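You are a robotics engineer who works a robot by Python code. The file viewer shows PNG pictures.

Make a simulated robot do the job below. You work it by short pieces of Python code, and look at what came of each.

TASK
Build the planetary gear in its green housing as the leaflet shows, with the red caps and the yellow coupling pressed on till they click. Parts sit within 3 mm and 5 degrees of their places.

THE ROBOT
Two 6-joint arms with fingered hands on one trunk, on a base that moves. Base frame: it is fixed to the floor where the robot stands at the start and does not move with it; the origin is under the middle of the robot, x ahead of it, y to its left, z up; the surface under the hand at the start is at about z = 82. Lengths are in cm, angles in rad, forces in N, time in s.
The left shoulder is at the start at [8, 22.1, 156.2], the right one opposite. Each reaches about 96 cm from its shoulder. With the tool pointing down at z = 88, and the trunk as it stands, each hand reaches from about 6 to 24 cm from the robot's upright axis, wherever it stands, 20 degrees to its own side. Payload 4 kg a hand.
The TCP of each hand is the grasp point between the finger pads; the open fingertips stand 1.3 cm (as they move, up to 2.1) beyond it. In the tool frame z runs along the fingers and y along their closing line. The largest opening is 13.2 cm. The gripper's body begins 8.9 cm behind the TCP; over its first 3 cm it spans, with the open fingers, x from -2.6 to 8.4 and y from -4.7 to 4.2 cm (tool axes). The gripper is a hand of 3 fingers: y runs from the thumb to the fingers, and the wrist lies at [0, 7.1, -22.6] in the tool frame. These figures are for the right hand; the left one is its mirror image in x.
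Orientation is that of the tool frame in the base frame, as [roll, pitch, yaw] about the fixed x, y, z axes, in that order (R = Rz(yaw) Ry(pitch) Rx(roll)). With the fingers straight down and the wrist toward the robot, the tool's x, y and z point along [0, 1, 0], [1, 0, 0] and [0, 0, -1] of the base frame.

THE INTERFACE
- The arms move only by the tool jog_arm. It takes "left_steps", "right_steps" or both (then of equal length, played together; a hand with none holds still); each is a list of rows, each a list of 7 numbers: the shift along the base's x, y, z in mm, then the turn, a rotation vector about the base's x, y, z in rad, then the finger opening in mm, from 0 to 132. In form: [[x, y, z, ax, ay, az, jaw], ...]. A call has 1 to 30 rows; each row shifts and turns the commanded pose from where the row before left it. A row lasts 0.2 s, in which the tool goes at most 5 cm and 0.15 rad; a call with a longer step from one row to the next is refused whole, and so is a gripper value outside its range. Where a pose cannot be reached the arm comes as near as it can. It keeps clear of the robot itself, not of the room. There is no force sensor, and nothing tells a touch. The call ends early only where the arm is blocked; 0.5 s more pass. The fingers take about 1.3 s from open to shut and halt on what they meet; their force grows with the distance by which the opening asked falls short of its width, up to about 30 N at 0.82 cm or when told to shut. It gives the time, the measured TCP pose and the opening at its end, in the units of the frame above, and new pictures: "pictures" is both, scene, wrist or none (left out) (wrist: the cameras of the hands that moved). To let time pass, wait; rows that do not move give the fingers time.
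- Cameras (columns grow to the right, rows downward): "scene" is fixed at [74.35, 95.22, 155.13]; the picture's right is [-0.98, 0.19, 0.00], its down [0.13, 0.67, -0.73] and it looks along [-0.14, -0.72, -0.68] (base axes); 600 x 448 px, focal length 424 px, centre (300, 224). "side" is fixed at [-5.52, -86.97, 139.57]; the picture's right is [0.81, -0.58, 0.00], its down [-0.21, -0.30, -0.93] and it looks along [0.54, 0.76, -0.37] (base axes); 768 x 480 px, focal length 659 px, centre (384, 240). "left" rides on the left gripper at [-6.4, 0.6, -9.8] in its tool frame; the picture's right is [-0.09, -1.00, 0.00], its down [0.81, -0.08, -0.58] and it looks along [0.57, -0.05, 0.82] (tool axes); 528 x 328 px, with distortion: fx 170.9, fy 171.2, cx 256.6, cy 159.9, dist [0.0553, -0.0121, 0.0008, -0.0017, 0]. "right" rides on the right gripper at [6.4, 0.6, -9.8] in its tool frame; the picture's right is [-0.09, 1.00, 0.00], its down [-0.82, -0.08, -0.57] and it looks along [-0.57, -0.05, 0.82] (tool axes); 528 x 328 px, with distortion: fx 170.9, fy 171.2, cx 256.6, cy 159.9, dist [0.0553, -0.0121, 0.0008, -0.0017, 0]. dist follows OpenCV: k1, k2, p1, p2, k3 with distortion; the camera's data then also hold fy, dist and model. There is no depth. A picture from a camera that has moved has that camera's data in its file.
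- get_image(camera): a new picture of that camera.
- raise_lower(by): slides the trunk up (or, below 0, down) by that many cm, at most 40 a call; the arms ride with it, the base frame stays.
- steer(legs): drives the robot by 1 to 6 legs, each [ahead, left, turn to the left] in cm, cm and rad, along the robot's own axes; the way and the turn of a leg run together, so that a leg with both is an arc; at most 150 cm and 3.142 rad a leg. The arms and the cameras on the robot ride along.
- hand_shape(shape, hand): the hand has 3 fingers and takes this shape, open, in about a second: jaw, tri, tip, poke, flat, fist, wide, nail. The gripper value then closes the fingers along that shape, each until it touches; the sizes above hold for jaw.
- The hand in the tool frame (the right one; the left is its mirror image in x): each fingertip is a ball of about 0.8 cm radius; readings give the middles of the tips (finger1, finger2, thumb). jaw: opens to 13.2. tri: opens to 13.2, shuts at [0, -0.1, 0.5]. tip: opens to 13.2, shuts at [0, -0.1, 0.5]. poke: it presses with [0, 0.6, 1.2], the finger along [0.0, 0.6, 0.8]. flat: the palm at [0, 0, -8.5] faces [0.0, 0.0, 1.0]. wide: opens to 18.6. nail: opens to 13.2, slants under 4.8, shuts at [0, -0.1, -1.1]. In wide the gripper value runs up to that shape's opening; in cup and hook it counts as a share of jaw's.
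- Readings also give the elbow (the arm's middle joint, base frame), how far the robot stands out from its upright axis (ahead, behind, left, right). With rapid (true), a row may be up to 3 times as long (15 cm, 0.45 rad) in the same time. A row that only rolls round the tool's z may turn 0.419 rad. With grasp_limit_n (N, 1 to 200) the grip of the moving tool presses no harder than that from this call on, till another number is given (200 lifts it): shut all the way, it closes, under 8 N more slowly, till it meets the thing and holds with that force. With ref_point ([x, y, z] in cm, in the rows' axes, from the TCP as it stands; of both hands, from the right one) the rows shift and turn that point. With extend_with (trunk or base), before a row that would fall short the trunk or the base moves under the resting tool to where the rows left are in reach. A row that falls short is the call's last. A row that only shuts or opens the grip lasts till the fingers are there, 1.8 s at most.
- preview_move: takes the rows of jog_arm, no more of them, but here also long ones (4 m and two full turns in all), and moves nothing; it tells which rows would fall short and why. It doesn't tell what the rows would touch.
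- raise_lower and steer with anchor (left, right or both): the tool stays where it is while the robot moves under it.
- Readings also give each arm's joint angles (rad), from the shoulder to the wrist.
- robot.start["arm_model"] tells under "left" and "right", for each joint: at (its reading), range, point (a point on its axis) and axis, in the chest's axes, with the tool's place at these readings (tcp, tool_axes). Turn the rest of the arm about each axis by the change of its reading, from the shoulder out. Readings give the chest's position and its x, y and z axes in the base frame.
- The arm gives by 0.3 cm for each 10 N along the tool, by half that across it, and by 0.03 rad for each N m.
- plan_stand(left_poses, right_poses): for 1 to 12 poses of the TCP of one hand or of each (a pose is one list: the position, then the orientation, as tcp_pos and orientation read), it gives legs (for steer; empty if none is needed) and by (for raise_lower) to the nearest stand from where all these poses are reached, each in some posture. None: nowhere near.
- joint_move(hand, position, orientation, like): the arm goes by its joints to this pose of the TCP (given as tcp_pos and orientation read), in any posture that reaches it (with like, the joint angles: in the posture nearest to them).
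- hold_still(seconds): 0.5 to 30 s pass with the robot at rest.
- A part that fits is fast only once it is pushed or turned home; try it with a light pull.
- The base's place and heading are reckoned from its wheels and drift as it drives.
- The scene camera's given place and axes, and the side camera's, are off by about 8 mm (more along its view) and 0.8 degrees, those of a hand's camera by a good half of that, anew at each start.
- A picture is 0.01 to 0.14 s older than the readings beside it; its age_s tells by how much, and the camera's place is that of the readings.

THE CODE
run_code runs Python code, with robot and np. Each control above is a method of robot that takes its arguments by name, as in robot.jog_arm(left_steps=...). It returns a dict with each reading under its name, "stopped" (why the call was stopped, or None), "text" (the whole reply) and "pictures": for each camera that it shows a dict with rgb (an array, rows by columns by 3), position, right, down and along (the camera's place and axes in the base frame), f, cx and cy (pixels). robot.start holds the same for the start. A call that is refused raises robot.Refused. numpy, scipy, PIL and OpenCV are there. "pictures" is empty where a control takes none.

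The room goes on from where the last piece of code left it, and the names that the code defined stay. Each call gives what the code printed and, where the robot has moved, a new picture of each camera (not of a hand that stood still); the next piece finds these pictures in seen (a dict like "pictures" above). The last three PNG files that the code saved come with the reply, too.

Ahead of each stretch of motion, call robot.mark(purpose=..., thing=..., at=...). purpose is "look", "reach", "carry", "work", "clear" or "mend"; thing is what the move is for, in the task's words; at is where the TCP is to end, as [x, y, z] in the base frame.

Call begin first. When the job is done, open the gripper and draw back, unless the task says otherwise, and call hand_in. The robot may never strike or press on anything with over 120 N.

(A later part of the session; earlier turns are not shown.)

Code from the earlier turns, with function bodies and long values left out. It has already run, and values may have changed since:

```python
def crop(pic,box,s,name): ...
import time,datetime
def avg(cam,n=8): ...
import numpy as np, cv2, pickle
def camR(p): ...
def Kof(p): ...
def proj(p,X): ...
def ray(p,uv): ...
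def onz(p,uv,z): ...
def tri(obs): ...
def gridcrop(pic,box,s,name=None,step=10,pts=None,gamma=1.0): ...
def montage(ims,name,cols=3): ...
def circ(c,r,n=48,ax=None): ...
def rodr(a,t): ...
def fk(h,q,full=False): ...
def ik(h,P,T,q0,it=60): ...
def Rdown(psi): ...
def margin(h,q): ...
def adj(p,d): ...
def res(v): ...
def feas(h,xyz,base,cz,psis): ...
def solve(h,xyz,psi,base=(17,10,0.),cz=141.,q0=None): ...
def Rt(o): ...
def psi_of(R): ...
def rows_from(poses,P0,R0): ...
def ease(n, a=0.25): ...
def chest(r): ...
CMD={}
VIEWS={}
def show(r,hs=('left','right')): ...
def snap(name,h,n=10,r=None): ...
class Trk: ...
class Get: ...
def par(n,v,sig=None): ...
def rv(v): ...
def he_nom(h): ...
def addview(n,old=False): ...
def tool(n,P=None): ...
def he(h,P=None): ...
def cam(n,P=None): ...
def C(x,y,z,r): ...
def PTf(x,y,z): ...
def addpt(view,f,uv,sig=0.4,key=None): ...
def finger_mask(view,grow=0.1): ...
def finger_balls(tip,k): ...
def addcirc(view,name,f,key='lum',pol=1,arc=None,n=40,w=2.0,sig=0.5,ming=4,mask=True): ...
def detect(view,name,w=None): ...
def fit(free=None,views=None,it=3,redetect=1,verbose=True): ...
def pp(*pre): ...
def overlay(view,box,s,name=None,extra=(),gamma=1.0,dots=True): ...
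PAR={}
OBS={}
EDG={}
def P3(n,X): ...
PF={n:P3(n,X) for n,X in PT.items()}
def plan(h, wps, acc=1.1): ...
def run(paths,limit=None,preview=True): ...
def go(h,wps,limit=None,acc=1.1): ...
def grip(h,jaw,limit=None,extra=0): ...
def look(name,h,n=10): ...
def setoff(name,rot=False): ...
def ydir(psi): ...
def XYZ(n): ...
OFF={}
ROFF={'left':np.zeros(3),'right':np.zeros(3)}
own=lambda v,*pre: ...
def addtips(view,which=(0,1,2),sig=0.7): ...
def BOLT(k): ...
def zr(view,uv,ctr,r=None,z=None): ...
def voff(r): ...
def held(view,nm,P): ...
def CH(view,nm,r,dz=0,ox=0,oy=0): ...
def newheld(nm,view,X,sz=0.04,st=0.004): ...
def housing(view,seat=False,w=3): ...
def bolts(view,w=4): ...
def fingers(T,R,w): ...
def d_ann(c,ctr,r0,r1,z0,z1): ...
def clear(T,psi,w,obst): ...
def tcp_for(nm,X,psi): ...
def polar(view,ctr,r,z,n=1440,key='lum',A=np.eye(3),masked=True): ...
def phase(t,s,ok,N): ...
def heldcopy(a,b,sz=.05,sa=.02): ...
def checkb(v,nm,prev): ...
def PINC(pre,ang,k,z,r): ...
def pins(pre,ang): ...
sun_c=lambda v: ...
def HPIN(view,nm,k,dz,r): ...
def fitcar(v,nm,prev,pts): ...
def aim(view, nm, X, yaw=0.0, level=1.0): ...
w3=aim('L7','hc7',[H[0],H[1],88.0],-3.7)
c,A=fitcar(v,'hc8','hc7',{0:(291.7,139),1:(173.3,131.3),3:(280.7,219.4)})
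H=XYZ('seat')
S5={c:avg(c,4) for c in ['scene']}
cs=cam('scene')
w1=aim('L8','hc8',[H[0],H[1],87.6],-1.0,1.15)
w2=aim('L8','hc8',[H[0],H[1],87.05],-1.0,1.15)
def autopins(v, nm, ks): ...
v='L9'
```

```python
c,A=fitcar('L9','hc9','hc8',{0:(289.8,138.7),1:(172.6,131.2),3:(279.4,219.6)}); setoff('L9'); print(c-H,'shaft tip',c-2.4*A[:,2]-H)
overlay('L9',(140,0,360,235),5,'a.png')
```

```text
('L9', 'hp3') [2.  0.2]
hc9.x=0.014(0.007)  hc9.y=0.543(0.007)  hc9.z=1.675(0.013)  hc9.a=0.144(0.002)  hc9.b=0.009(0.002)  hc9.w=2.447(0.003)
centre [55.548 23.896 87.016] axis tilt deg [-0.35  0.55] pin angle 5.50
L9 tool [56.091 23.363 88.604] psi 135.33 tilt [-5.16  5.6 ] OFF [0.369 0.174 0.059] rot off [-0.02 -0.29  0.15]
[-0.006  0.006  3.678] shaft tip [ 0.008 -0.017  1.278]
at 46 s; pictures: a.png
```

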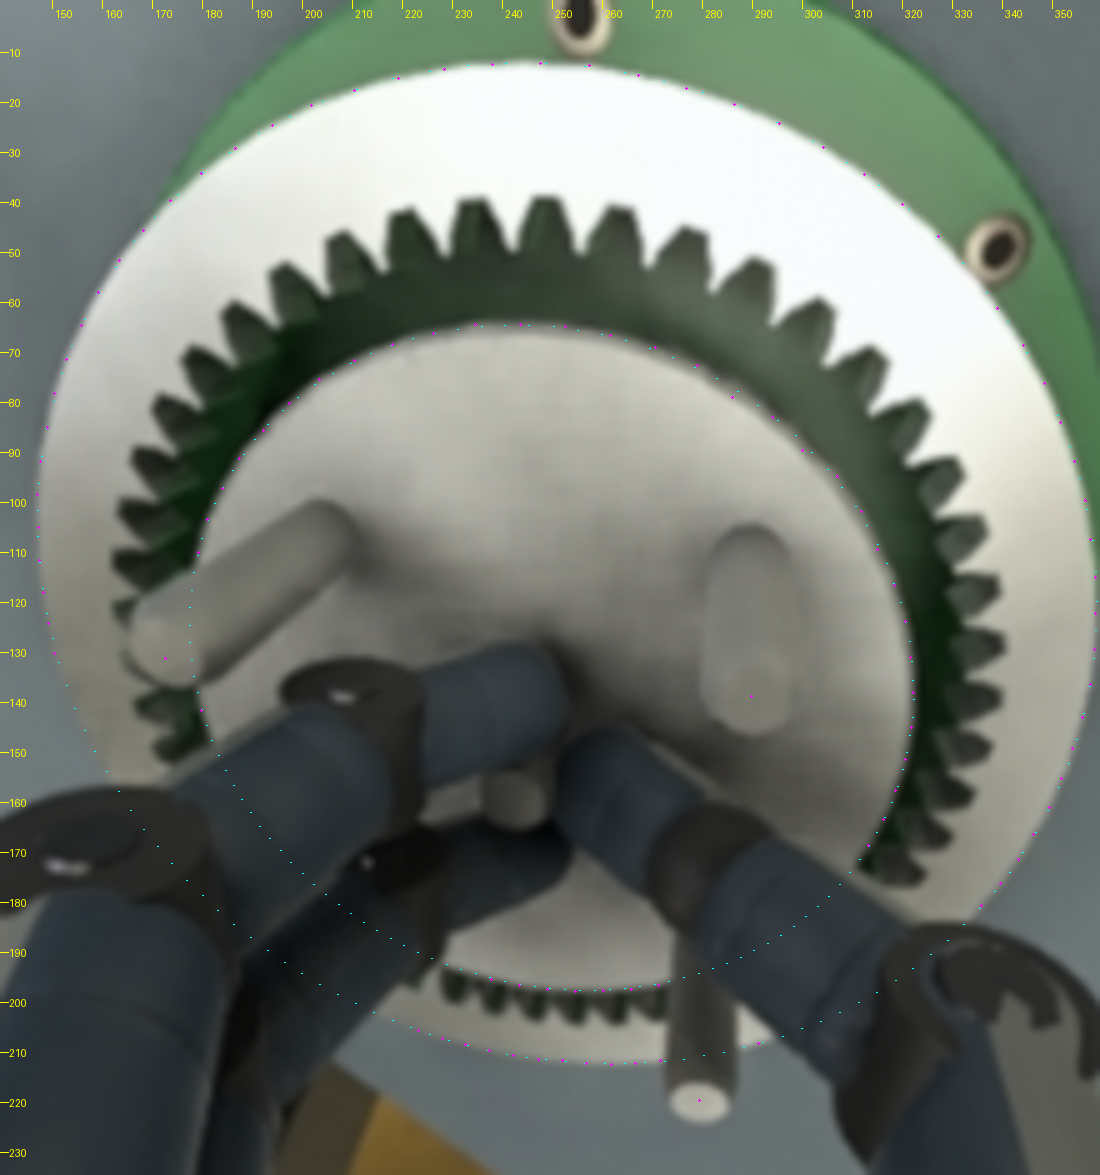

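```python
w2=aim('L9','hc9',[H[0],H[1],85.25],-0.5,1.0)
r=go('left',[dict(w2,v=0.45)])
v='L10'; look(v,'left'); housing(v); fit(own(v),[v],redetect=2); bolts(v); fit(own(v),[v],redetect=2); setoff(v)
montage([gridcrop(VIEWS[n],(160,60,340,230),4,gamma=1.3) for n in ['L9','L10']],'a.png',2)
```

```text
rows 5 t 47.6 stopped None chest [16.91, 10.19, 141.06]
  left [56.08, 23.24, 86.94] vs aim [-0.02 -0.1   0.11] tilt [-5.65  6.11] psi 134.8 w 0.03 tips [[-1.21, 1.09, 0.49], [1.17, 0.6, 0.35], [0.04, -0.49, 0.3]]
L10 tool [56.088 23.285 86.963] psi 134.80 tilt [-5.55  6.12] OFF [0.355 0.121 0.193] rot off [-0.09 -0.19  0.12]
at 48 s; pictures: scene, left, side, a.png
```

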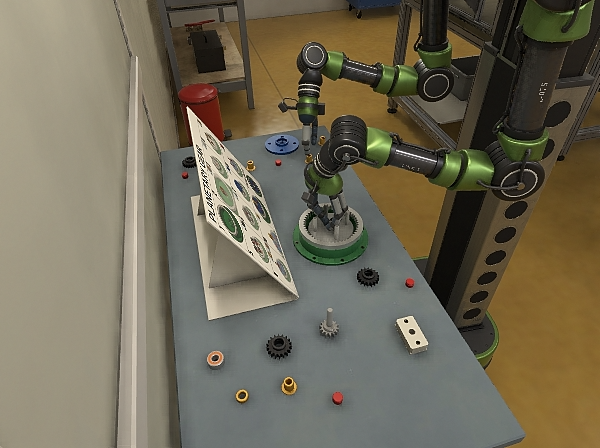

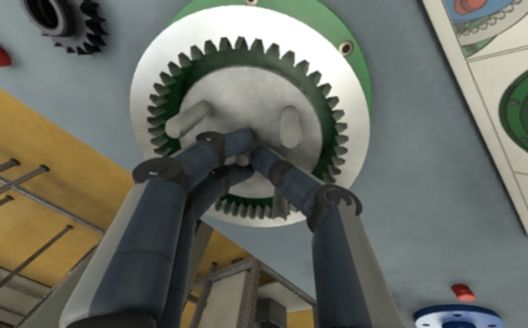

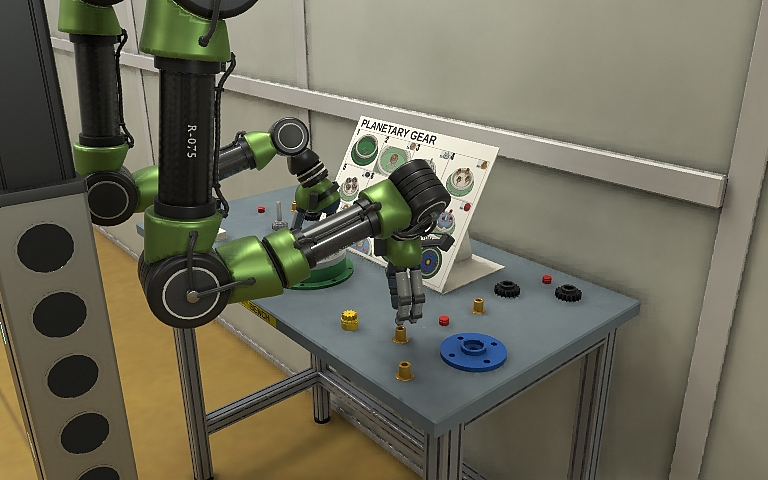

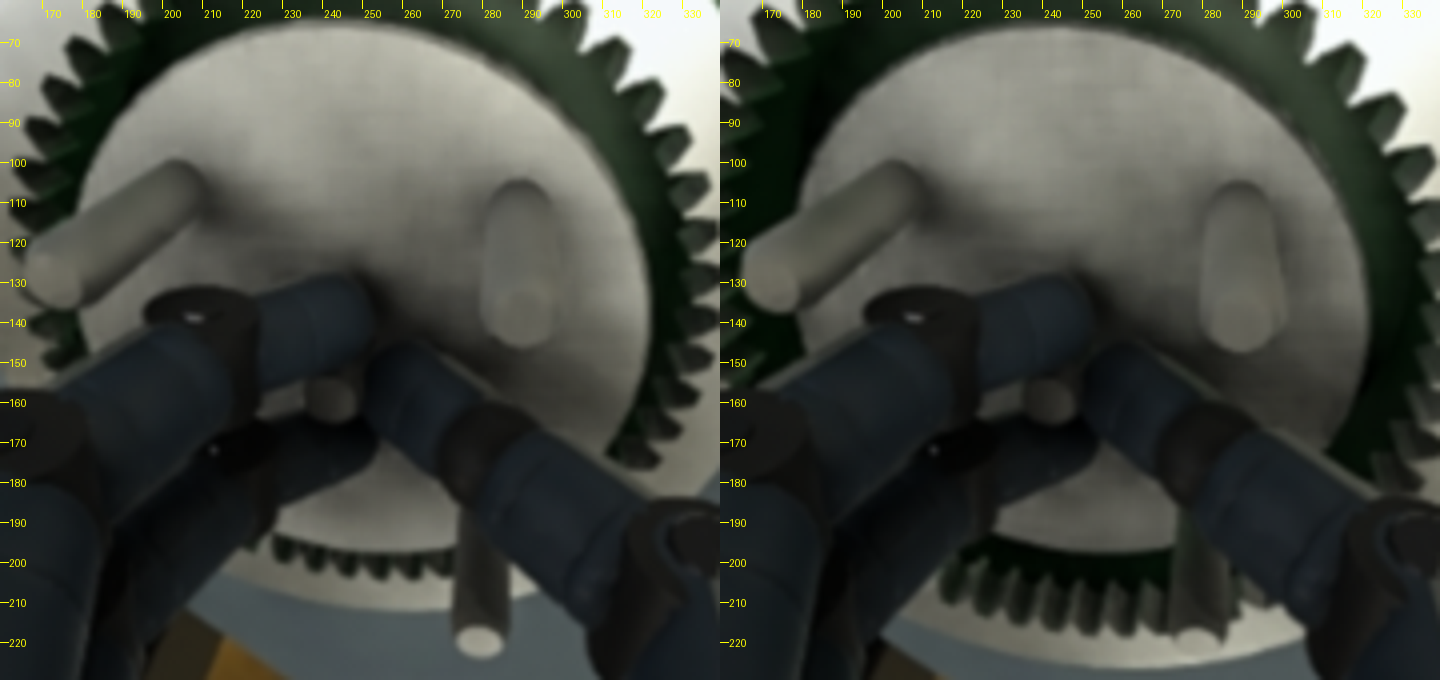

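```python
c,A=fitcar('L10','hc10','hc9',{0:(289.8,139.5),1:(172.3,131.5),3:(278.3,219.6)}); print(c-H)
robot.mark(purpose='clear',thing='carrier',at=[55.9,23.6,94])
P,R,j=CMD['left']; t0=tool('L10')[0]
pre=[(P,R,10),(P+[0,0,0.15],R,17),(P+[0,0,0.4],R,18)]
save=CMD['left']; CMD['left']=list(pre[-1]); rest=plan('left',[dict(d=[0,0,4.0],v=1.6),dict(p=[t0[0],t0[1]+1.5,94.5],psi=135,jaw=24,v=2.5)]); CMD['left']=save
r=run({'left':pre+rest})
v='L11'; look(v,'left'); housing(v); fit(own(v),[v],redetect=2); bolts(v); fit(own(v),[v],redetect=2); setoff(v)
gridcrop(VIEWS[v],(160,20,360,190),6,'a.png')
```

```text
('L10', 'hp3') [2.4 0.9]
hc10.x=0.098(0.007)  hc10.y=0.589(0.008)  hc10.z=1.715(0.013)  hc10.a=0.138(0.003)  hc10.b=0.013(0.002)  hc10.w=2.438(0.003)
centre [55.442 23.813 85.35 ] axis tilt deg [0.51 0.02] pin angle 4.51
[-0.112 -0.076  2.012]
rows 10 t 50.7 stopped None chest [16.88, 10.19, 141.06]
  left [55.98, 24.68, 94.41] vs aim [-0.11 -0.1  -0.09] tilt [-0.02 -0.15] psi 135.1 w 2.35 tips [[-1.17, 1.93, 0.5], [1.23, 1.99, 0.52], [0.03, -2.13, 0.31]]
('L11', 'bh1') 10 med 0.61 mean 0.61
L11 tool [55.941 24.84  94.356] psi 135.15 tilt [-0.02 -0.06] OFF [0.208 0.177 0.048] rot off [ 0.06 -0.02  0.1 ]
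at 51 s; pictures: scene, left, side, a.png
```

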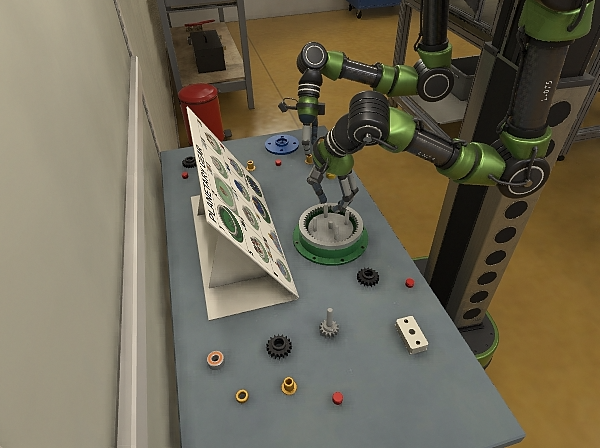

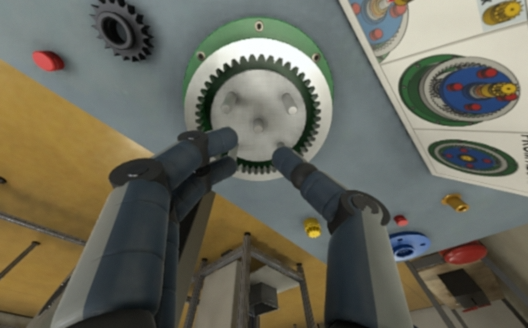

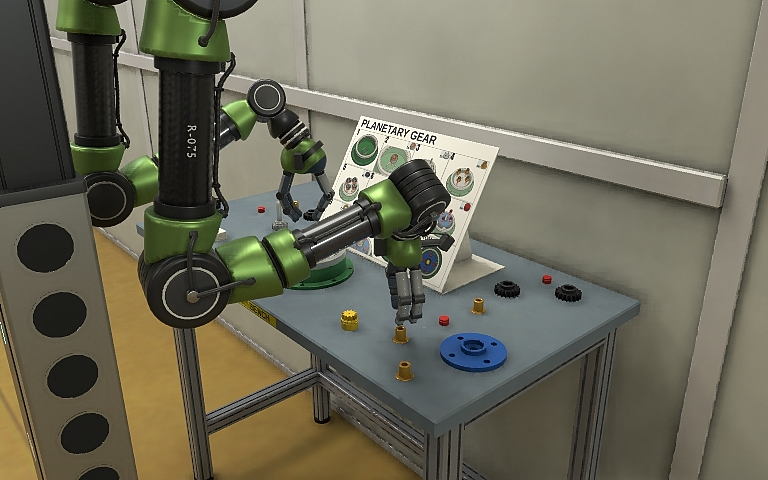

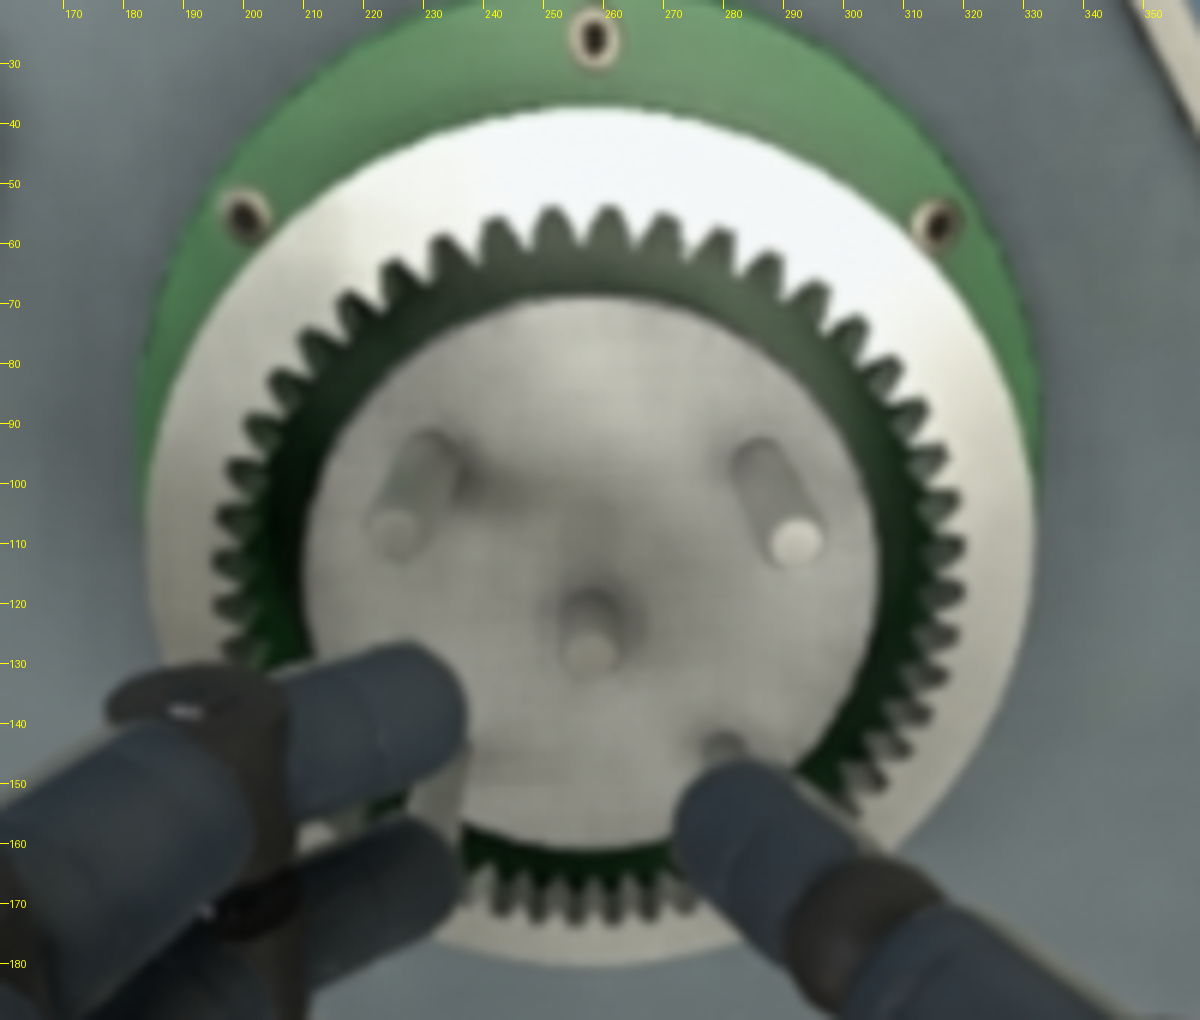

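```python
v='L11'; H=XYZ('seat')
par('K.x',H[0],0.04); par('K.y',H[1],0.04); par('K.z',85.35); par('K_a',np.radians(4.5))
def KP(k,dz,r,ang='K_a'):
    def f(P,t):
        a=P[ang]+k*np.pi/2; return np.c_[P['K.x']+P['pin_R']*np.cos(a)+P[r]*np.cos(t),P['K.y']+P['pin_R']*np.sin(a)+P[r]*np.sin(t),P['K.z']+P[dz]+0*t]
    return f
def KPT(k,dz='pin_h',ang='K_a'): return lambda P:KP(k,dz,0.,ang)(P,np.zeros(1))[0]
addcirc(v,'disc',C('K.x','K.y','K.z','disc_r'),'lum',1,n=64,w=3)
addpt(v,KPT(0),(292,109.8),0.3,key=(v,'p0')); addpt(v,KPT(1),(225.3,108.2),0.4,key=(v,'p1'))
addpt(v,PF['capC'],(45.5,60),1.0)
fit(own(v,'K'),[v],redetect=3); pp('K'); print(np.degrees(PAR['K_a']), XYZ('K')-H)
overlay(v,(160,20,360,190),5,'a.png',[KP(k,z,r)(Get(PAR),np.linspace(0,6.28,20)) for k in range(4) for z,r in [('pin_h',.36),(0.1,.47)]],dots=False)
gridcrop(VIEWS[v],(360,0,528,190),6,'b.png')
b=XYZ('bushD'); tg=np.array([b[0],b[1],87.8])-0.3*ydir(145); t0=tool(v)[0]
robot.mark(purpose='reach',thing='brass bushing',at=list(tg))
ROFF['left']=np.radians([0.08,-0.05,0.08]); OFF['left']=np.array([0.25,0.15,0.1])
r=go('left',[dict(p=[60,45,95],psi=142,jaw=32,v=4,r=8),dict(p=[tg[0],tg[1],94],psi=145,jaw=36,v=4,r=4),dict(p=tg,v=2)])
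look('L12','left')
```

```text
('L11', 'bh1') 10 med 0.59 mean 0.59
K.x=55.495(0.012)  K.y=23.798(0.013)  K.z=85.402(0.036)  K_a=0.080(0.007)
4.6003536271397065 [-0.059 -0.091  2.064]
rows 17 t 54.6 stopped None chest [16.92, 10.41, 141.07]
  left [72.09, 59.35, 87.91] vs aim [-0.07 -0.07  0.11] tilt [-0.12  0.09] psi 145.0 w 3.45 tips [[-1.26, 2.62, 0.64], [1.19, 2.57, 0.62], [0.01, -2.78, 0.33]]
at 55 s; pictures: scene, left, side, a.png, b.png
```

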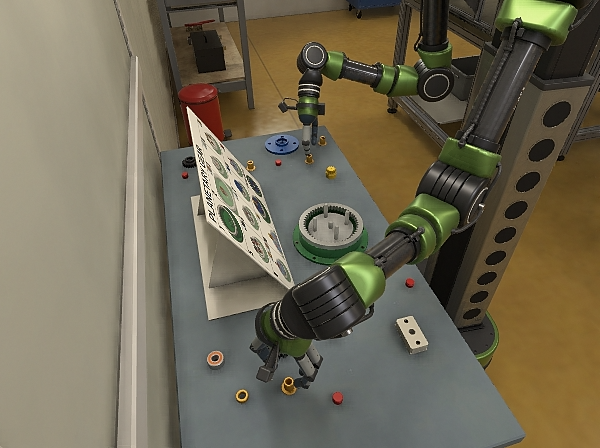

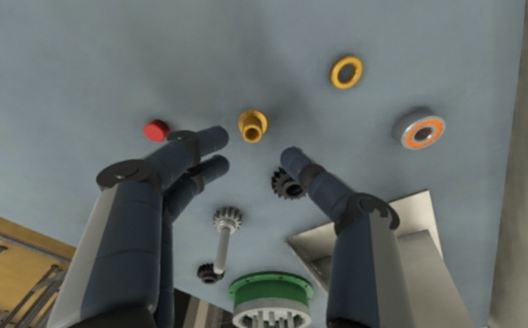

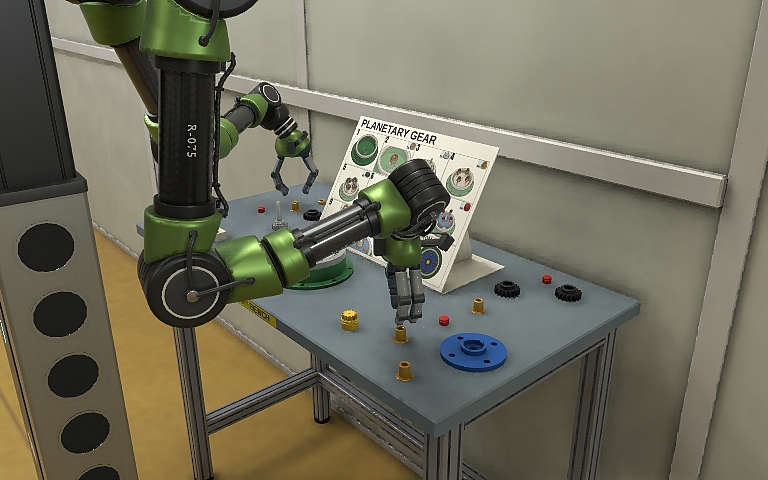

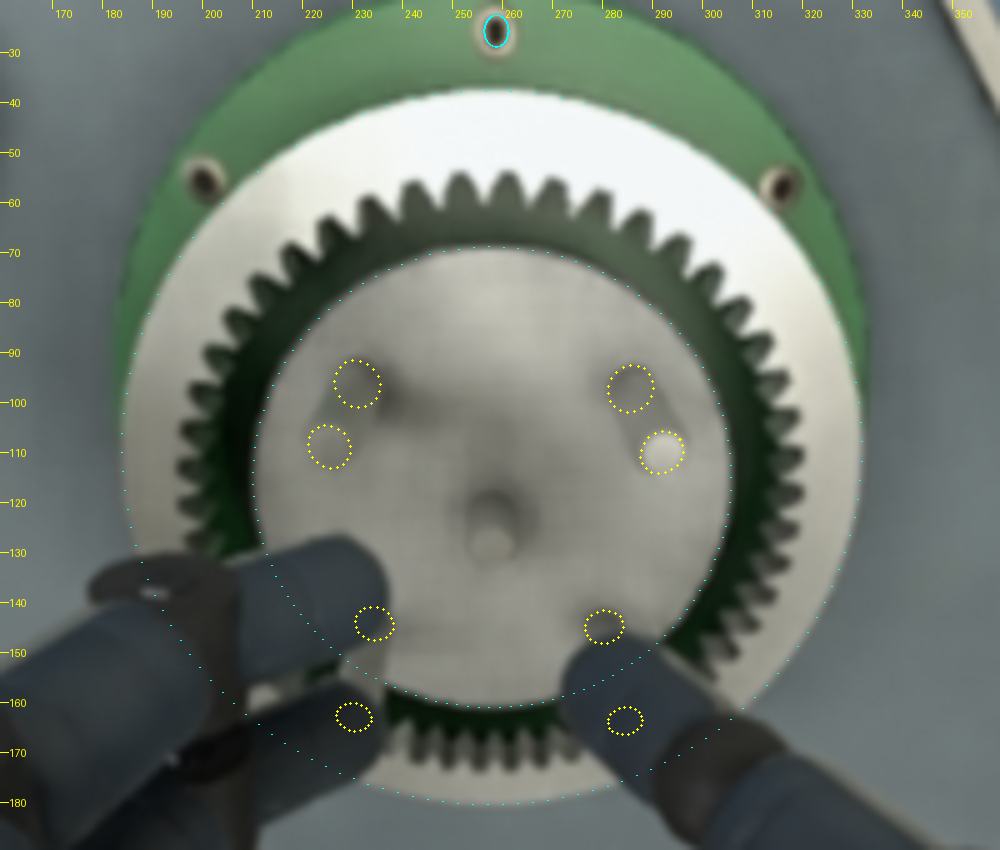

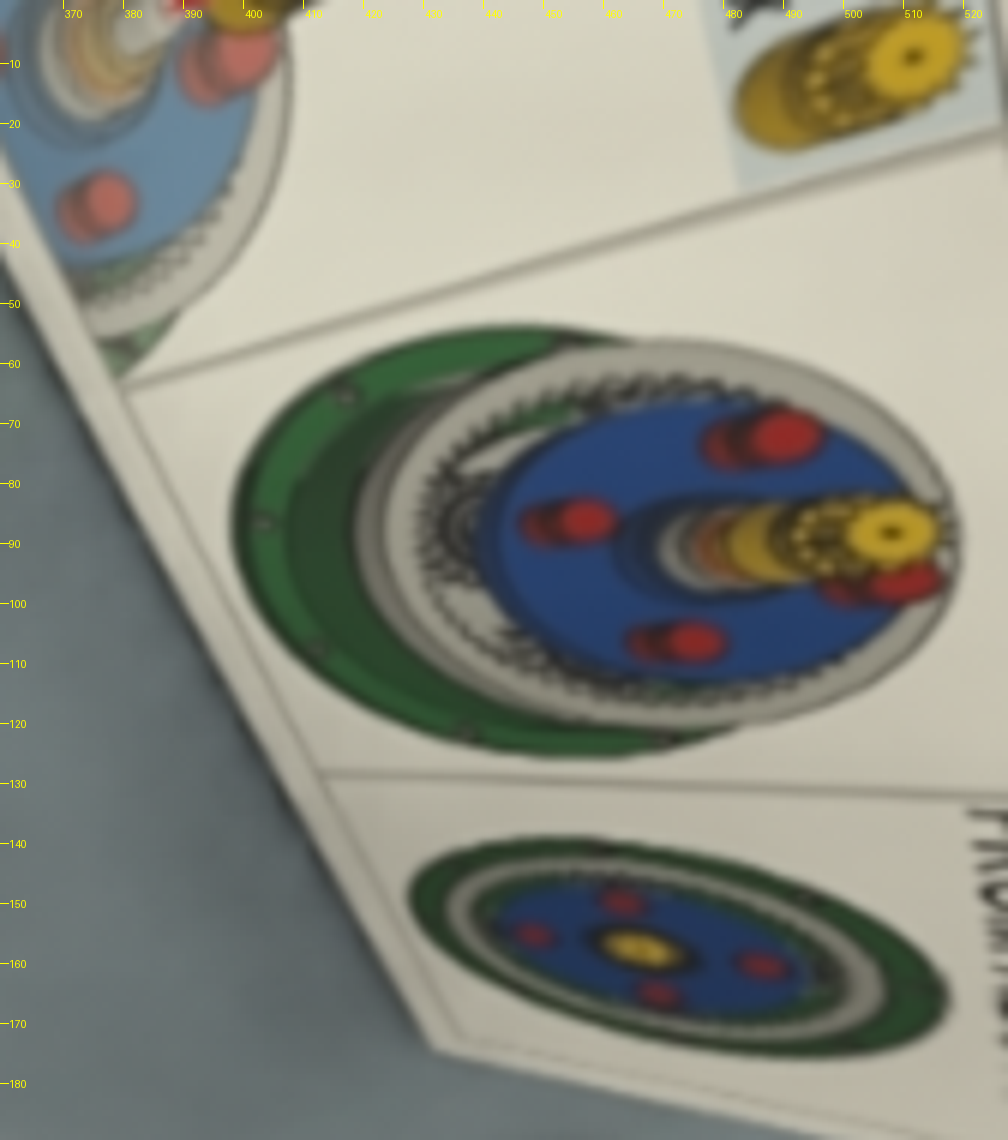

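```python
montage([gridcrop(VIEWS['R12'],(235,100,290,155),11),gridcrop(VIEWS['L12'],(225,98,280,153),11),gridcrop(VIEWS['R2'],(440,135,528,195),7),gridcrop(VIEWS['L12'],(320,45,450,160),4.7)],'a.png',2)
print(proj(cam('R12'),XYZ('bushB')),proj(cam('L12'),XYZ('bushD')))
```

```text
[[261.092 135.061]] [[251.798 133.629]]
at 55 s; pictures: a.png
```

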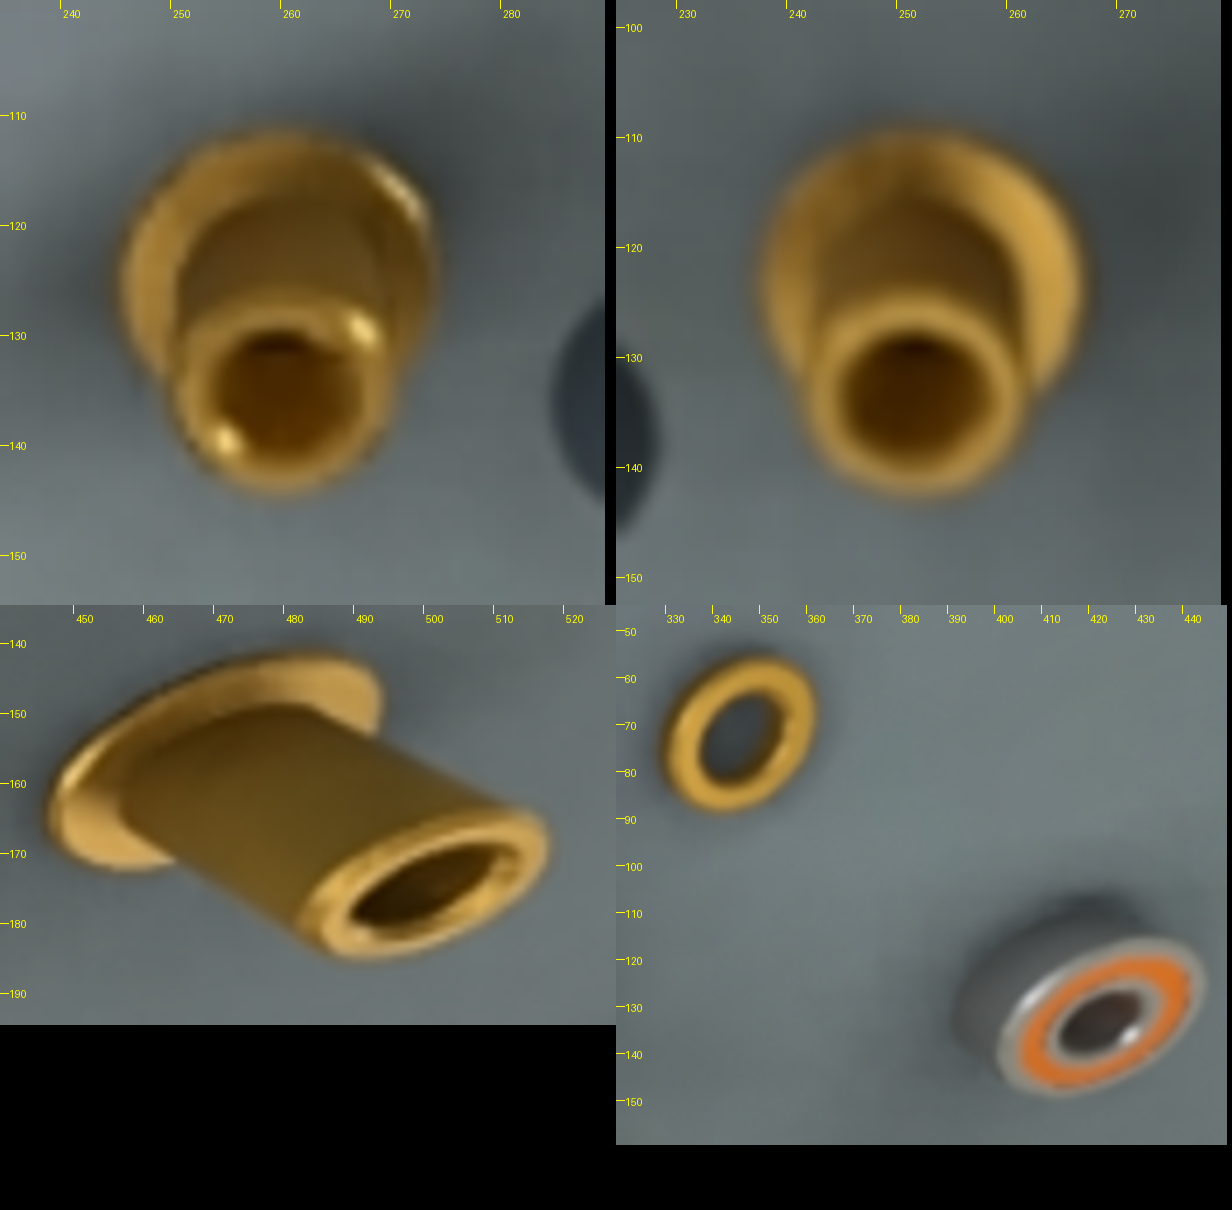

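```python
par('tab',81.9,0.03); par('bu_rf',1.32); par('bu_zf',0.12,0.05); par('bu_r',0.85); par('bu_h',2.4); par('bu_ri',0.56); par('bu_hs',2.3); par('bu_hi',2.3)
def CT(n,r,dz):
    def f(P,t): return np.c_[P[n+'.x']+P[r]*np.cos(t),P[n+'.y']+P[r]*np.sin(t),P['tab']+P[dz]+0*t]
    return f
def bush(v,mk,tag,w=2.5,fl=(0,105)):
    addcirc(v,tag+'f',mk('bu_rf','bu_zf'),'orange',1,arc=fl,n=36,w=w,sig=.4)
    addcirc(v,tag+'t',mk('bu_r','bu_hs'),'orange',1,arc=(110,180),n=28,w=w,sig=.4)
    addcirc(v,tag+'i',mk('bu_ri','bu_hi'),'lum',-1,n=20,w=w,sig=.6)
onT=lambda n:(lambda r,dz:CT(n,r,dz))
for k in [k for k in OBS if k[1] in('bushB','bushA','bushD') and k[0] in('R1','R2','L1','Ls','Rs')]:
    n=k[1]; uv=OBS[k]['uv'][0]; addpt(k[0],(lambda n:lambda P:np.array([P[n+'.x'],P[n+'.y'],P['tab']+P['bu_hi']+0.05]))(n),uv,0.6,key=k); bush(k[0],onT(n),n,1.5)
bush('R12',onT('bushB'),'bushB'); bush('L12',onT('bushD'),'bushD'); housing('R12'); bolts('R12'); housing('L12')
addcirc('L12','b2o',CT('bear2','bear_o','bear_h'),'orange',1,n=24,w=3) if par('bear_h',1.6,0.02) is None else 0
addcirc('L1','b2o',CT('bear2','bear_o','bear_h'),'orange',1,n=24,w=2)
addpt('L12',PF['suntop'],(218,269),1.0); addpt('L12',PF['capD'],(153.5,131),1.0)
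OBS['tabl']=dict(view='R1',fn=lambda P:np.array([(P['bear1.z']-P['tab']-P['bear_h'])/0.01]))
for k in [k for k in OBS if k[0] in ('L7','L9','L10','L8','L6') and (k[1].startswith('hp') or k[1]=='disc')]: OBS.pop(k); EDG.pop(k,None)
t=time.time(); fit(it=2,redetect=3,verbose=0); print(time.time()-t); pp('left','right'); pp('bu','tab','bear2','seat','ring','K')
montage([overlay('R12',(235,100,290,155),11),overlay('L12',(225,98,280,153),11),overlay('R2',(440,135,528,195),7)],'a.png',2)
H=XYZ('seat'); RING=(H,6.1,7.62,82,86.86)
PN=pins('K','K_a')
for k in range(4):
    for psi in [-110,-95,-80,-65,125,140,155]:
        T=PN[k]+[0,0,88.45]-0.3*ydir(psi); ob={'ring':RING}; ob.update({j:(PN[j],0,.5,84,89.45) for j in range(4) if j!=k}); ob.update({'b%d'%j:(PN[j],0,.85,84,87.9) for j in range(4) if j!=k})
        print(k,psi,min(clear(T,psi,10,ob).values()),min(clear(T,psi,22,ob).values()),end=' | ')
    print()
```

```text
4.0786292552948
left.t0=-0.212(0.017)  left.r0=-0.004(0.001)  left.t1=-0.203(0.020)  left.r1=-0.005(0.001)  left.t2=0.225(0.027)  left.r2=-0.001(0.001)  right.t0=0.253(0.017)  right.r0=0.002(0.001)  right.t1=-0.119(0.020)  right.r1=-0.002(0.001)  right.t2=0.025(0.025)  right.r2=-0.004(0.001)
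bushA.x=47.609(0.050)  bushA.y=-18.763(0.049)  bushA.z=84.227(0.112)  bushB.x=53.804(0.037)  bushB.y=-9.649(0.035)  bushB.z=84.152(0.111)  bushC.x=71.504(0.145)  bushC.y=-9.902(0.164)  bushC.z=84.130(0.128)  bushD.x=71.979(0.041)  bushD.y=59.614(0.035)  bushD.z=84.140(0.147)  bear2.x=84.624(0.051)  bear2.y=52.047(0.045)  bear2.z=83.473(0.064)  seat.x=55.559(0.019)  seat.y=23.906(0.016)  seat.z=83.326(0.027)  ring_z=86.837(0.024)  ring_r=7.624(0.007)  ring_zb=85.500(-1.000)  seat_ro=2.097(0.005)  seat_ri=1.640(0.005)  tab=81.908(0.024)  K.x=55.508(0.022)  K.y=23.824(0.022)  K.z=85.423(0.056)  K_a=0.079(0.007)  bu_rf=1.379(0.005)  bu_zf=0.135(0.028)  bu_r=0.844(0.012)  bu_h=2.400(-1.000)  bu_ri=0.532(0.005)  bu_hs=2.222(0.030)  bu_hi=2.168(0.027)
0 -110 0.85 0.58 | 0 -95 0.71 0.65 | 0 -80 0.58 0.48 | 0 -65 0.51 0.39 | 0 125 0.73 0.47 | 0 140 0.58 0.36 | 0 155 0.48 0.33 | 
1 -110 0.48 0.33 | 1 -95 0.44 0.33 | 1 -80 0.43 0.33 | 1 -65 0.46 0.33 | 1 125 0.53 0.35 | 1 140 0.49 0.35 | 1 155 0.5 0.37 | 
2 -110 0.45 0.35 | 2 -95 0.5 0.4 | 2 -80 0.6 0.53 | 2 -65 0.76 0.59 | 2 125 0.44 0.34 | 2 140 0.43 0.33 | 2 155 0.46 0.33 | 
3 -110 0.47 0.33 | 3 -95 0.56 0.35 | 3 -80 0.58 0.35 | 3 -65 0.49 0.33 | 3 125 0.44 0.33 | 3 140 0.53 0.35 | 3 155 0.69 0.45 |
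at 55 s; pictures: a.png
```

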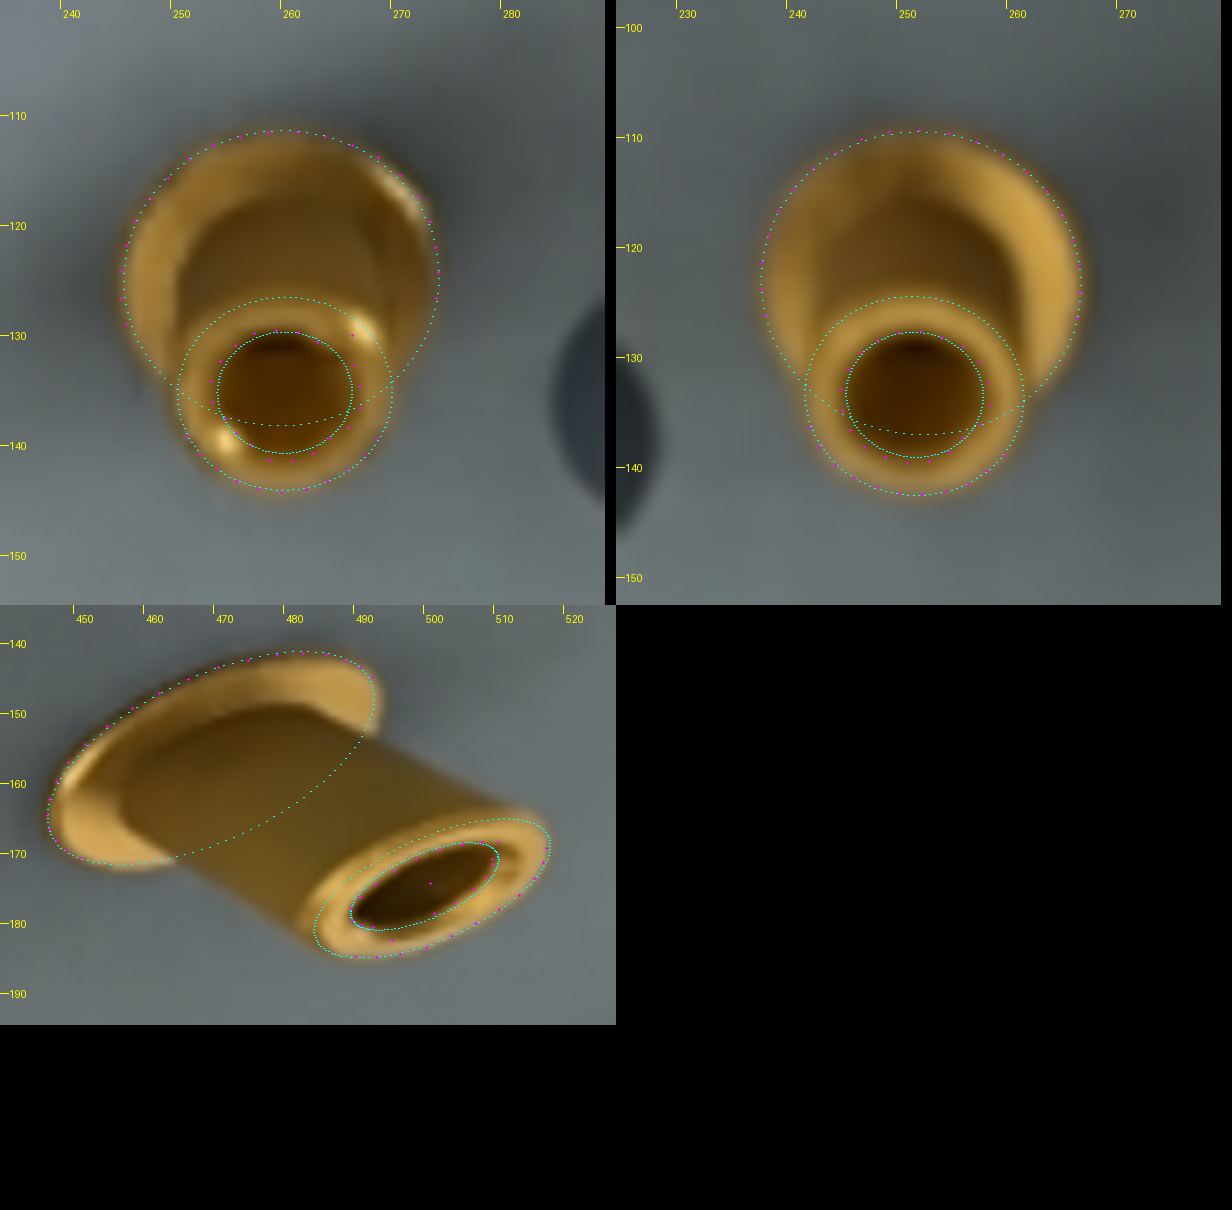

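```python
cnt={'left':20,'right':20}
def nv(h): cnt[h]+=1; return h[0].upper()+str(cnt[h])
def onH(v,nm,z0):
    # circles of a held part; z0 = height of its reference point above its foot
    def mk(r,dz):
        def f(P,t):
            c,A=held(v,nm,P); return c+np.c_[P[r]*np.cos(t),P[r]*np.sin(t),P[dz]-z0+0*t]@A.T
        return f
    return mk
def pick_bush(h,n,hv,psi,limit=7.5):
    setoff(hv); g=np.array([PAR[n+'.x'],PAR[n+'.y'],84.12])-voff(0.88)*ydir(psi)
    robot.mark(purpose='reach',thing='brass bushing',at=list(g))
    go(h,[dict(p=g+[0,0,2.6],psi=psi,v=1.2),dict(p=g,v=0.9)])
    v=nv(h); look(v,h,5); bush(v,onT(n),n,3.5); fit(own(v),[v],redetect=3); setoff(v); e=tool(v)[0]-g; print('miss',e)
    if len(OBS[(v,n+'f')]['uv'])<12 or np.abs(e).max()>0.25: print('CHECK'); return v,None
    grip(h,0,limit=limit)
    v2=nv(h); look(v2,h)
    for i in range(3): 
        PAR['%s.t%d'%(v2,i)]=(tool(v)[0]-VIEWS[v2]['T0'][0])[i]
    nm='h'+v2; newheld(nm,v2,[PAR[n+'.x'],PAR[n+'.y'],PAR['tab']+1.6],0.03,0.02)
    bush(v2,onH(v2,nm,1.6),n,3.0); fit(own(nm),[v2],redetect=3); pp(nm)
    montage([overlay(x,(225,115,295,185),9) for x in (v,v2)],'a.png',2)
    return v2,nm
ROFF['right']=np.radians([-0.08,0.25,0.18])
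v,nm=pick_bush('right','bushB','R12',-110)
```

```text
R12 tool [54.054 -9.57  87.669] psi -109.82 tilt [-0.2   0.22] OFF [ 0.388 -0.005  0.039] rot off [0.11 0.28 0.26]
rows 5 t 56.2 stopped None chest [16.91, 10.41, 141.07]
  right [53.96, -9.34, 84.2] vs aim [0.06 0.04 0.08] tilt [ 0.17 -0.03] psi -109.9 w 3.68 tips [[1.25, 2.61, 0.52], [-1.24, 2.62, 0.53], [0.02, -2.67, 0.44]]
('R21', 'bushBi') 20 med 0.42 mean -0.42
R21 tool [53.888 -9.289 84.137] psi -109.87 tilt [0.25 0.04] OFF [0.374 0.086 0.056] rot off [-0.04  0.    0.3 ]
miss [-0.013  0.091  0.017]
rows 1 t 58.1 stopped None chest [16.91, 10.41, 141.07]
  right [53.91, -9.35, 84.19] vs aim [ 0.02 -0.06  0.05] tilt [ 0.17 -0.03] psi -109.9 w 0.95 tips [[1.24, 1.54, 0.49], [-1.17, 1.37, 0.4], [0.08, -1.15, 0.35]]
('R22', 'bushBi') 15 med 0.34 mean -0.34
hR22.x=0.039(0.020)  hR22.y=0.458(0.012)  hR22.z=0.626(0.028)  hR22.a=0.004(0.010)  hR22.b=-0.012(0.012)
at 58 s; pictures: scene, right, side, a.png
```

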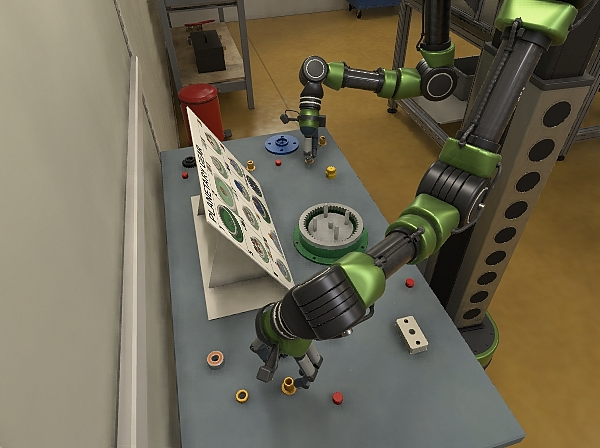

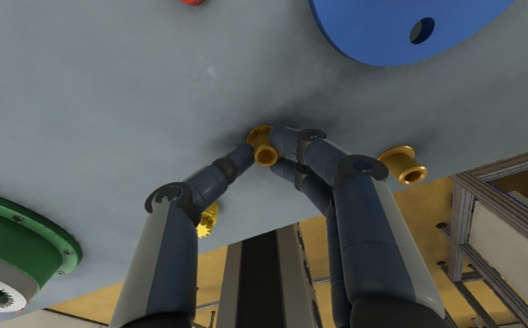

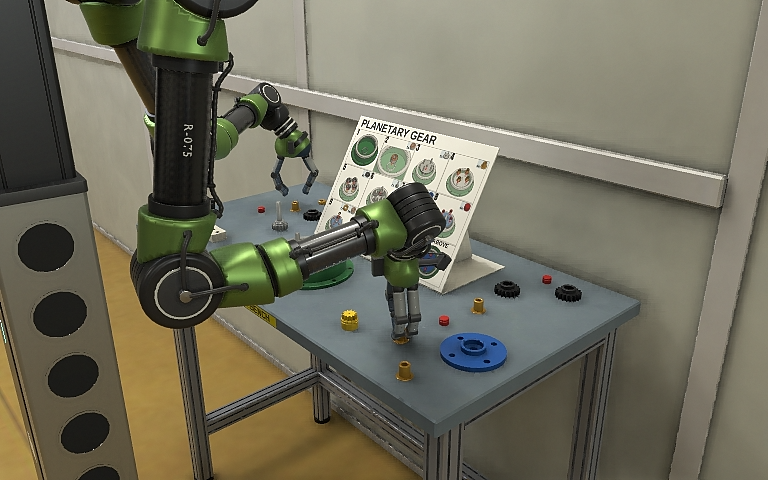

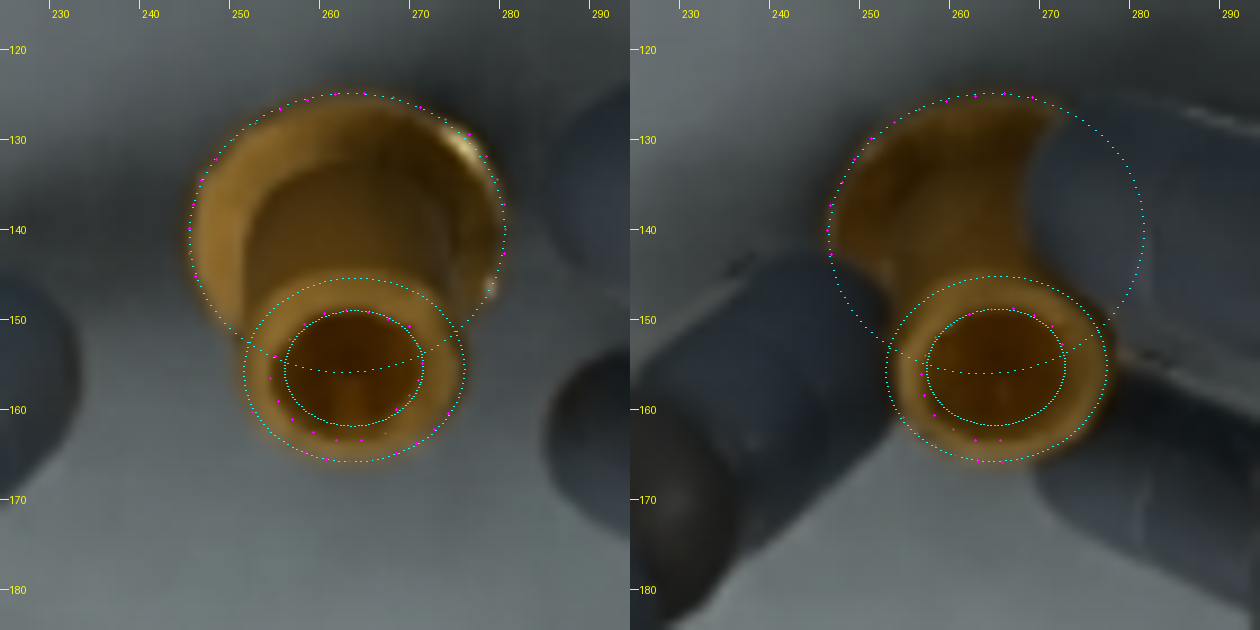

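```python
def bush(v,mk,tag,w=2.5,fl=(0,105),heldp=False):
    addcirc(v,tag+'f',mk('bu_rf','bu_zf'),'orange',1,arc=fl,n=48,w=w,sig=.4)
    addcirc(v,tag+'t',mk('bu_r','bu_hs'),'orange',1,arc=(100,180),n=36,w=w,sig=.4,mask=not heldp)
    addcirc(v,tag+'i',mk('bu_ri','bu_hi'),'lum',-1,arc=(0,60),n=28,w=min(w,2),sig=.5,mask=not heldp)
bush('R21',onT('bushB'),'bushB'); bush('R12',onT('bushB'),'bushB'); bush('L12',onT('bushD'),'bushD')
fit(lambda k:k.startswith('bu_') or k[:4] in('R21.','R12.','L12.') or k.startswith('bushB') or k.startswith('bushD'),['R21','R12','L12','R2','R1','L1'],redetect=3); pp('bu_')
bush(v,onH(v,nm,1.6),'bushB',heldp=True); fit(own(nm),[v],redetect=3); pp(nm)
def pinxy(k): return KPT(k)(Get(PAR))
def aimpsi(view,nm,X,psi,level=1.0):
    return aim(view,nm,X,psi-psi_of(tool(view)[1]),level)
def carry(h,v,nm,X,psi,ztr,thing,via=None,level=0.,vmax=4.0):
    c,A=held(v,nm,Get(PAR)); p0=psi_of(tool(v)[1]); X=np.array(X,float)
    W=[dict(aimpsi(v,nm,[c[0],c[1],ztr],p0,0),v=2.5,r=min(4,0.6*(ztr-c[2])),r2=4)]
    if via is not None: W.append(dict(aimpsi(v,nm,[via[0],via[1],ztr],(p0+psi)/2,0),v=vmax,r=8))
    W+=[dict(aimpsi(v,nm,[X[0],X[1],ztr],psi,level),v=vmax,r=4,r2=1.0),dict(aimpsi(v,nm,X,psi,level),v=1.0)]
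    robot.mark(purpose='carry',thing=thing,at=list(W[-1]['p']))
    return go(h,W)
def hlook(h,n=10):
    v=nv(h); look(v,h,n); housing(v); fit(own(v),[v],redetect=2,verbose=0); bolts(v); fit(own(v),[v],redetect=2,verbose=0); setoff(v); return v
P=pinxy(3)
carry('right',v,nm,[P[0],P[1],P[2]+0.8+1.6],-95,93.3,'brass bushing')
nm0=nm; v=hlook('right'); nm='h'+v; heldcopy(nm0,nm,0.04,0.03); bush(v,onH(v,nm,1.6),'hb',heldp=True); fit(own(nm),[v],redetect=3); pp(nm)
KEX=lambda ang='K_a':[KP(k,z,r,ang)(Get(PAR),np.linspace(0,6.28,20)) for k in range(4) for z,r in [('pin_h',.36),(0.1,.47)]]+[circ(XYZ('K'),PAR['disc_r'],90)]
overlay(v,(140,40,330,200),7,'a.png',KEX(),dots=False)
```

```text
('R1', 'plC') [0.3 2.1]
('L1', 'tip1') 14 med 0.25 mean -0.23
('R1', 'b1i') 16 med 0.29 mean 0.29
('R2', 'tip1') 14 med 0.26 mean 0.26
('R2', 'tip2') 9 med 0.26 mean 0.23
('R2', 'bushBi') 18 med 0.32 mean 0.30
('R12', 'bh4') 9 med 0.33 mean 0.20
('R12', 'bh5') 9 med 0.30 mean -0.03
('R12', 'bh6') 9 med 0.59 mean -0.59
('L1', 'b2o') 18 med 0.43 mean -0.43
bu_rf=1.380(0.004)  bu_zf=0.138(0.011)  bu_r=0.854(0.010)  bu_h=2.400(-1.000)  bu_ri=0.526(0.006)  bu_hs=2.215(0.012)  bu_hi=2.158(0.010)
hR22.x=0.045(0.018)  hR22.y=0.486(0.009)  hR22.z=0.613(0.026)  hR22.a=0.018(0.009)  hR22.b=-0.012(0.010)
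rows 17 t 62.1 stopped None chest [16.87, 10.48, 141.01]
  right [55.81, 20.33, 92.62] vs aim [-0.01  0.02  0.18] tilt [-0.01 -0.15] psi -95.2 w 0.98 tips [[1.24, 1.54, 0.49], [-1.24, 1.34, 0.35], [0.08, -1.15, 0.35]]
R23 tool [55.813 20.408 92.545] psi -95.13 tilt [ 0.07 -0.11] OFF [0.366 0.185 0.162] rot off [-0.25  0.15  0.17]
('R23', 'bh7') 10 med 0.35 mean 0.35
hR23.x=0.071(0.022)  hR23.y=0.503(0.009)  hR23.z=0.573(0.033)  hR23.a=0.010(0.010)  hR23.b=-0.010(0.011)
at 62 s; pictures: scene, right, side, a.png
```

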